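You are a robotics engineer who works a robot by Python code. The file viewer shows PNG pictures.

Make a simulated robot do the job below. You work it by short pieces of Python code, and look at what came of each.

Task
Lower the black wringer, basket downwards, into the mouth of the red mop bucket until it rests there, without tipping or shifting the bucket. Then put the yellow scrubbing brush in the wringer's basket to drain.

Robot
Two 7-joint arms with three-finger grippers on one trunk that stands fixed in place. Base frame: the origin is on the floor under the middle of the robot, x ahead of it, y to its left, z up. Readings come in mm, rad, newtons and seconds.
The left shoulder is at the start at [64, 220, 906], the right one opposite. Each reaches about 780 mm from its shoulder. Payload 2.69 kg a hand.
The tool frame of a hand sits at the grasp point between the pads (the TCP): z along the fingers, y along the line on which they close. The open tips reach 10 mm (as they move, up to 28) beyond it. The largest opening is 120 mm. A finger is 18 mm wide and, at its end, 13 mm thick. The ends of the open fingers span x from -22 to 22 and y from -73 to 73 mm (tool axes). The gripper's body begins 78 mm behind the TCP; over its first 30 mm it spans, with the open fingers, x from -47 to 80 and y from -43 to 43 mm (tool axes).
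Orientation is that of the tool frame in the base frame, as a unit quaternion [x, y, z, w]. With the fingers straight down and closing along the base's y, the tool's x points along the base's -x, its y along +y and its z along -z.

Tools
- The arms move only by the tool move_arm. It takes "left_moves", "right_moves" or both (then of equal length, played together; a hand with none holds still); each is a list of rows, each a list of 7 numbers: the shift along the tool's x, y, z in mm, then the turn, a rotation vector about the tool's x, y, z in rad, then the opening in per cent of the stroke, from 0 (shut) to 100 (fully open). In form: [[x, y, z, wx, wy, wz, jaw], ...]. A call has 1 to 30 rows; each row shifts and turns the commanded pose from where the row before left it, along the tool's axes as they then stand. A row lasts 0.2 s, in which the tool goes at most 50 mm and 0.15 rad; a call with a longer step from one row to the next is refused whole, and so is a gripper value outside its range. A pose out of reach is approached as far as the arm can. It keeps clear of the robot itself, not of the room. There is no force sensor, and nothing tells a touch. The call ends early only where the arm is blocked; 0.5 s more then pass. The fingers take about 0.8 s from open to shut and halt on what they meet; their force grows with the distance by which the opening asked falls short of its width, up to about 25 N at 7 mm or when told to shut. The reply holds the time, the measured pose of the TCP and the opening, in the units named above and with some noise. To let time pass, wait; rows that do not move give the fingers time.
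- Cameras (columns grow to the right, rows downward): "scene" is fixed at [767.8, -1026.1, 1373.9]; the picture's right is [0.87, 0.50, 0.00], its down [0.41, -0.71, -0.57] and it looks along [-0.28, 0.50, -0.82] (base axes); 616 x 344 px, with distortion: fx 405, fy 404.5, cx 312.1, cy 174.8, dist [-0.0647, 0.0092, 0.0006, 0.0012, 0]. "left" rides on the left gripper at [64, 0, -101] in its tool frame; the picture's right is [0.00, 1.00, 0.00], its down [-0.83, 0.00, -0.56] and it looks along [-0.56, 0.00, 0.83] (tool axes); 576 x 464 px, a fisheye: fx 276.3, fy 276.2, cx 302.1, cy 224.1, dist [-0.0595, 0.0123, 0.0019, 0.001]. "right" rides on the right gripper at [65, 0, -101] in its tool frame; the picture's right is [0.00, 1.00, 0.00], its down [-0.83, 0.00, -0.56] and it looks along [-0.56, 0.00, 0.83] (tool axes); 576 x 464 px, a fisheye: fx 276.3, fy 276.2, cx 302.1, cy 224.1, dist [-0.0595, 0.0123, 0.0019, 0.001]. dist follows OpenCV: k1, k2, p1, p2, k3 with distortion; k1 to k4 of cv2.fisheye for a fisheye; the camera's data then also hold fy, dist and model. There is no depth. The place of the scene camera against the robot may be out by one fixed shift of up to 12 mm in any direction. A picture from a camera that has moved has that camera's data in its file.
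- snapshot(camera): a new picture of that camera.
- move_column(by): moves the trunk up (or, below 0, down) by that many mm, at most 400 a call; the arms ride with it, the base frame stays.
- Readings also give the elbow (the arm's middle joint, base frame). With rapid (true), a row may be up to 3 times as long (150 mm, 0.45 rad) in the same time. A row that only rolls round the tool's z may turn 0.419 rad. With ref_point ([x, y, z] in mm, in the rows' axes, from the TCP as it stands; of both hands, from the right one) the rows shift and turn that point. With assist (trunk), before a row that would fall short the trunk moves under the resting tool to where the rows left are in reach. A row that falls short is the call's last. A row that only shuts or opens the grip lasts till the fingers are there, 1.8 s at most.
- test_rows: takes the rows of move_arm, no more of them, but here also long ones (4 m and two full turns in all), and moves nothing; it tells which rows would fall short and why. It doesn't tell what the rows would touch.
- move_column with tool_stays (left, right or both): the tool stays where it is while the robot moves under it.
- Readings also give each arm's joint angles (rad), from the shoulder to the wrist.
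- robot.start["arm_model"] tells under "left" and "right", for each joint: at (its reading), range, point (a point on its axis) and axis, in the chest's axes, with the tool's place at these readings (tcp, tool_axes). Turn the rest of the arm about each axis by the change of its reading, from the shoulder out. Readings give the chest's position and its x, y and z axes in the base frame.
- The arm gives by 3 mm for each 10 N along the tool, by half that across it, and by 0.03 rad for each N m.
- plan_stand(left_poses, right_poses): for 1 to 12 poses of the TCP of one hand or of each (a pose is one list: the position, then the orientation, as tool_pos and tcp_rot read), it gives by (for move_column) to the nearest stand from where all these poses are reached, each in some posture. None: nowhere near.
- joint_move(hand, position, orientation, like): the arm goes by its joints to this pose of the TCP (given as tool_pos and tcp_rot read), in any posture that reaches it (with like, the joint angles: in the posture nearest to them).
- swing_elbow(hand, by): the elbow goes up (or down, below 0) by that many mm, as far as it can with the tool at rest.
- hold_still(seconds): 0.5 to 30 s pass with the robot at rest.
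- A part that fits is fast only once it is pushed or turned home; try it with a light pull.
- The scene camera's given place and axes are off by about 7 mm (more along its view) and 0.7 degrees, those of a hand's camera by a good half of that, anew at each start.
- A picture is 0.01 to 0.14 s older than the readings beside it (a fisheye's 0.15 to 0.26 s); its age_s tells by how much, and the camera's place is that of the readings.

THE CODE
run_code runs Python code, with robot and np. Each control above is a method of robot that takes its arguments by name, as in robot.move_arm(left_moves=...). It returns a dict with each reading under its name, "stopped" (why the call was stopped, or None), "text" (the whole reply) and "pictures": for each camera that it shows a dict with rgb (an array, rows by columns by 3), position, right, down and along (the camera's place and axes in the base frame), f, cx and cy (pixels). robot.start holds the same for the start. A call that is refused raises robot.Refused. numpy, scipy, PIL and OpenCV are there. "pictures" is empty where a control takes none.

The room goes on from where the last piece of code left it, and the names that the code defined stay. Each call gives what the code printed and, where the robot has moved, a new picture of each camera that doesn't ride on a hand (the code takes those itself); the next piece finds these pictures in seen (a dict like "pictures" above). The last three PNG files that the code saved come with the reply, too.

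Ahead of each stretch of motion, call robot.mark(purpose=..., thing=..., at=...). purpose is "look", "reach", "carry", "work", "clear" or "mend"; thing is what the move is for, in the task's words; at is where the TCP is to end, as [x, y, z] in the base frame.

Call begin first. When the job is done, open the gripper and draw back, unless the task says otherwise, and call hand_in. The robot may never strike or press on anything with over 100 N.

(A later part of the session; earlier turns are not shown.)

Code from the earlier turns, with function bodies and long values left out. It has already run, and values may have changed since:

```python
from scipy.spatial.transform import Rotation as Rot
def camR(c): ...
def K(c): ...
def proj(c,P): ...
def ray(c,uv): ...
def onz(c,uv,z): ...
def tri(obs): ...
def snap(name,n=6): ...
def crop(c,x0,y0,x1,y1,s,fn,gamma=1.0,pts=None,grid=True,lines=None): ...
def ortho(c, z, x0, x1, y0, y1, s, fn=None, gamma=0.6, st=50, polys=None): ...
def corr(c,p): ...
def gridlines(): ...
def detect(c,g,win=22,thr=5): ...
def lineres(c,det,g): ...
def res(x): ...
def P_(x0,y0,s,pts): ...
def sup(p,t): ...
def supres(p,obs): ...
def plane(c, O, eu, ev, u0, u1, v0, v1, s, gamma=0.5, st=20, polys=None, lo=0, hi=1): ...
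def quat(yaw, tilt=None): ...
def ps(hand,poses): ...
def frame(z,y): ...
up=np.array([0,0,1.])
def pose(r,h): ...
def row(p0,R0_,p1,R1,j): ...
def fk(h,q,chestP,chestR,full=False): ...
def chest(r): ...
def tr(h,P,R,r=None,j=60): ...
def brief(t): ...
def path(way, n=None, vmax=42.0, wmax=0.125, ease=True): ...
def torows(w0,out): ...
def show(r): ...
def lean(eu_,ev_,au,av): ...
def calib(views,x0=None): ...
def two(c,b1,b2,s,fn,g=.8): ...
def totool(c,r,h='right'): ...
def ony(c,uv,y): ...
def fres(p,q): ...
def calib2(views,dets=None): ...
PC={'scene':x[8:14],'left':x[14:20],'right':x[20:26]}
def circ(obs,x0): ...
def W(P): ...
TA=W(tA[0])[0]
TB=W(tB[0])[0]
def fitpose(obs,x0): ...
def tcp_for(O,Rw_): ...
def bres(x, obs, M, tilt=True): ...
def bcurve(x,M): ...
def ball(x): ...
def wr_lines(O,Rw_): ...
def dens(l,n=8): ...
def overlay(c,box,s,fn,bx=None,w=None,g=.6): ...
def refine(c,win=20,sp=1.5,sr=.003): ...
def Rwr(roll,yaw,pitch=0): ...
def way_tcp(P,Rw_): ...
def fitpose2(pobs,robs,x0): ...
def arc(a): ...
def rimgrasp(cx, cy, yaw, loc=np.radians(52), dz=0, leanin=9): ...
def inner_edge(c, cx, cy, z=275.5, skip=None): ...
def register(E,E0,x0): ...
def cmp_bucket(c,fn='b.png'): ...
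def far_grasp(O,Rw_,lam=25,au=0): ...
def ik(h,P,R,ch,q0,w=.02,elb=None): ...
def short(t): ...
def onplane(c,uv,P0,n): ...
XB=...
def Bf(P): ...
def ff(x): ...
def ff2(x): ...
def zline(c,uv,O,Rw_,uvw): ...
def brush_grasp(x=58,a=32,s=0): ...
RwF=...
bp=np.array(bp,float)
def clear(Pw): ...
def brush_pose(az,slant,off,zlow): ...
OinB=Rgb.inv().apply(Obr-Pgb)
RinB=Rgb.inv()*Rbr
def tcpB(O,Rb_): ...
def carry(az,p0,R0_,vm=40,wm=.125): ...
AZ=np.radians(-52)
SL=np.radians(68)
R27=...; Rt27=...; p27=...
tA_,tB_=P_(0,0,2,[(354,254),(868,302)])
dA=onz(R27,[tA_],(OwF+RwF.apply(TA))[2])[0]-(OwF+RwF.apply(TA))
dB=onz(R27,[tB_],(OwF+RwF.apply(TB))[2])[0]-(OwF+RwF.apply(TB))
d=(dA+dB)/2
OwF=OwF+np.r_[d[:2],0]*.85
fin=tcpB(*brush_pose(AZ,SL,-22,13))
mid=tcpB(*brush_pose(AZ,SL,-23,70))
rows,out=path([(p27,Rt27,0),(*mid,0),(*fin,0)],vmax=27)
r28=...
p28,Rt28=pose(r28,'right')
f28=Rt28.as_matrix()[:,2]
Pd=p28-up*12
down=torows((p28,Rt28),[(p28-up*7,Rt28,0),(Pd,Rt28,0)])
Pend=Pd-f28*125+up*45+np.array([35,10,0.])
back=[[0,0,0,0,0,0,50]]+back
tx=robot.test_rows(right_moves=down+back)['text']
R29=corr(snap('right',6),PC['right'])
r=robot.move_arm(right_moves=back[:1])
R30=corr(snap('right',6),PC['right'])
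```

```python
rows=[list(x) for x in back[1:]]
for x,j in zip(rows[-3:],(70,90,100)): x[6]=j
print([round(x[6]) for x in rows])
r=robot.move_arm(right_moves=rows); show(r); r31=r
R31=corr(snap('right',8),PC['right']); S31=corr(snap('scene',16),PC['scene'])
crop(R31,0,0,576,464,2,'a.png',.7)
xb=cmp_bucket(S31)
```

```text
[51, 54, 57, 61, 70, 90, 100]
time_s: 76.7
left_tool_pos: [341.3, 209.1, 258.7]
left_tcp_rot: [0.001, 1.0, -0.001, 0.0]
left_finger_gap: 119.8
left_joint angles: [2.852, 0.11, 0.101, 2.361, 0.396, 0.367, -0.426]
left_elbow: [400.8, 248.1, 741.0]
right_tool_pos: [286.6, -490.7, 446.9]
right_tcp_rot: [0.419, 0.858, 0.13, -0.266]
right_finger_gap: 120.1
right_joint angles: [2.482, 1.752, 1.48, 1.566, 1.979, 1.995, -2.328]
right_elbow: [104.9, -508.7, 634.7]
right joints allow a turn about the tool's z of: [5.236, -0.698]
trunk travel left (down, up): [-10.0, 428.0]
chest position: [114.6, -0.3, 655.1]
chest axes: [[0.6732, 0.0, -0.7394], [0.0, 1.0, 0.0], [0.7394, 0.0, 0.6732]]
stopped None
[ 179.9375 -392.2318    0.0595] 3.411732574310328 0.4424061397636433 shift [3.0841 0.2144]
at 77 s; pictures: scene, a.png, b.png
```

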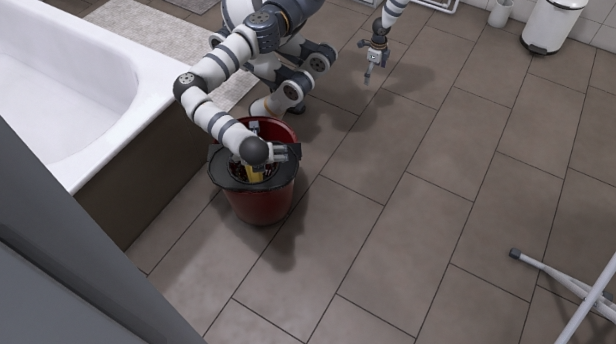

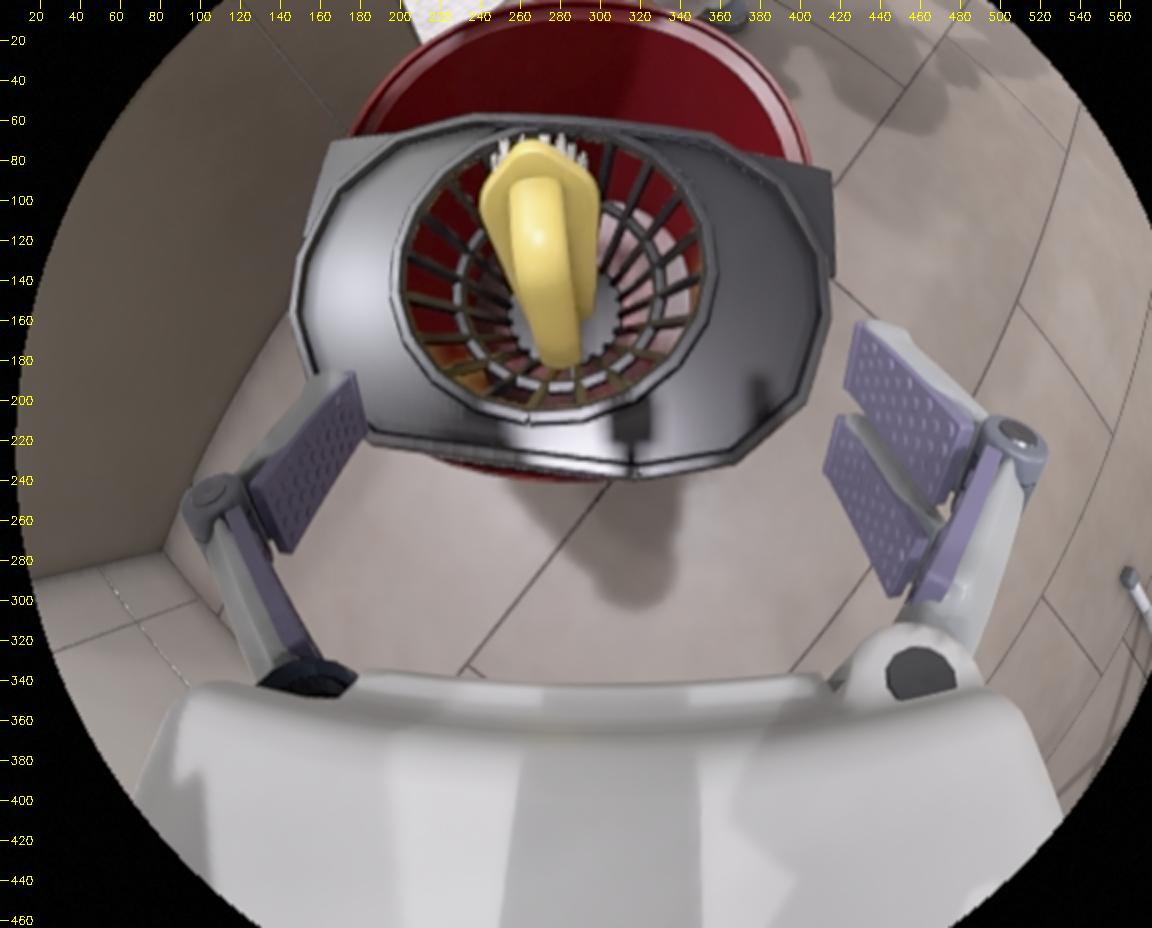

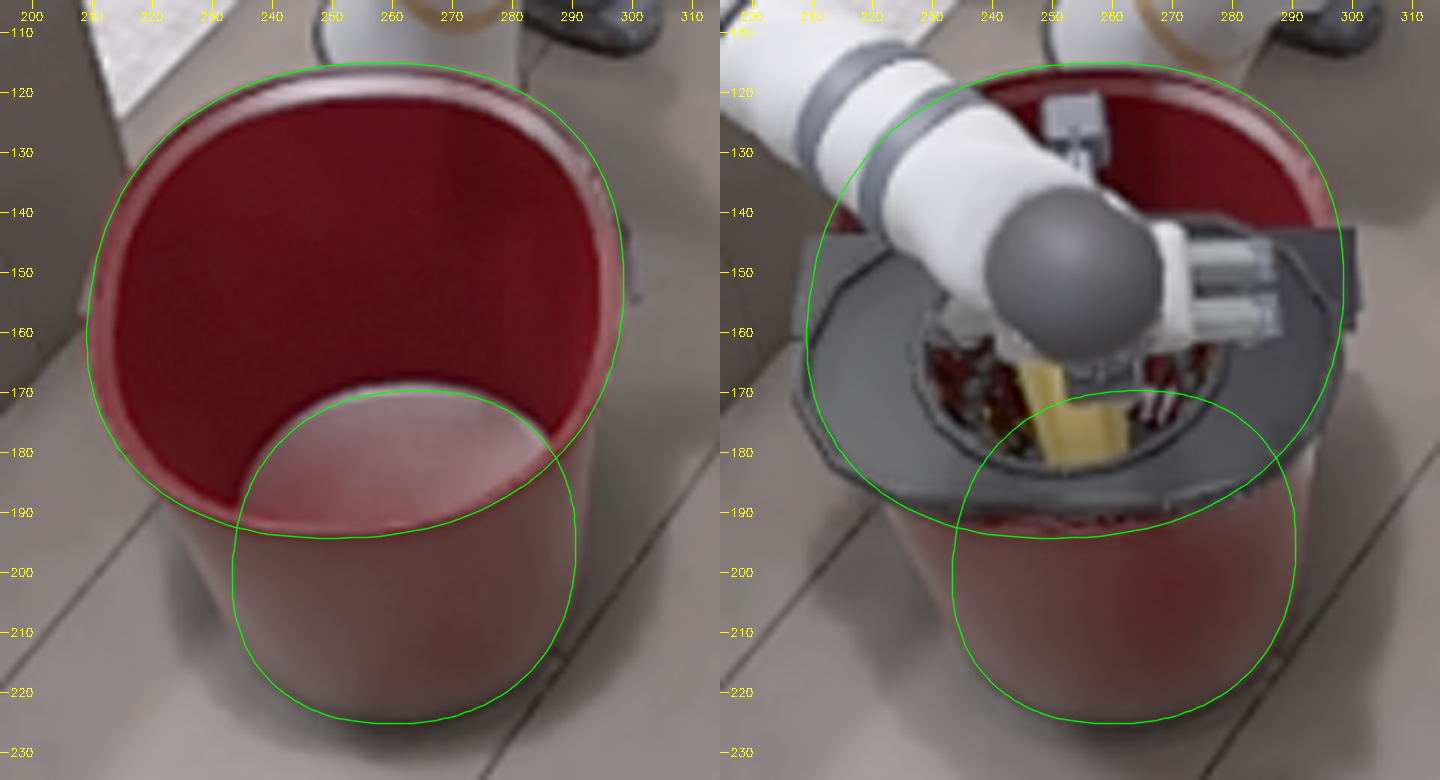

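Request:
hand_in()

```text
Handed in.
```

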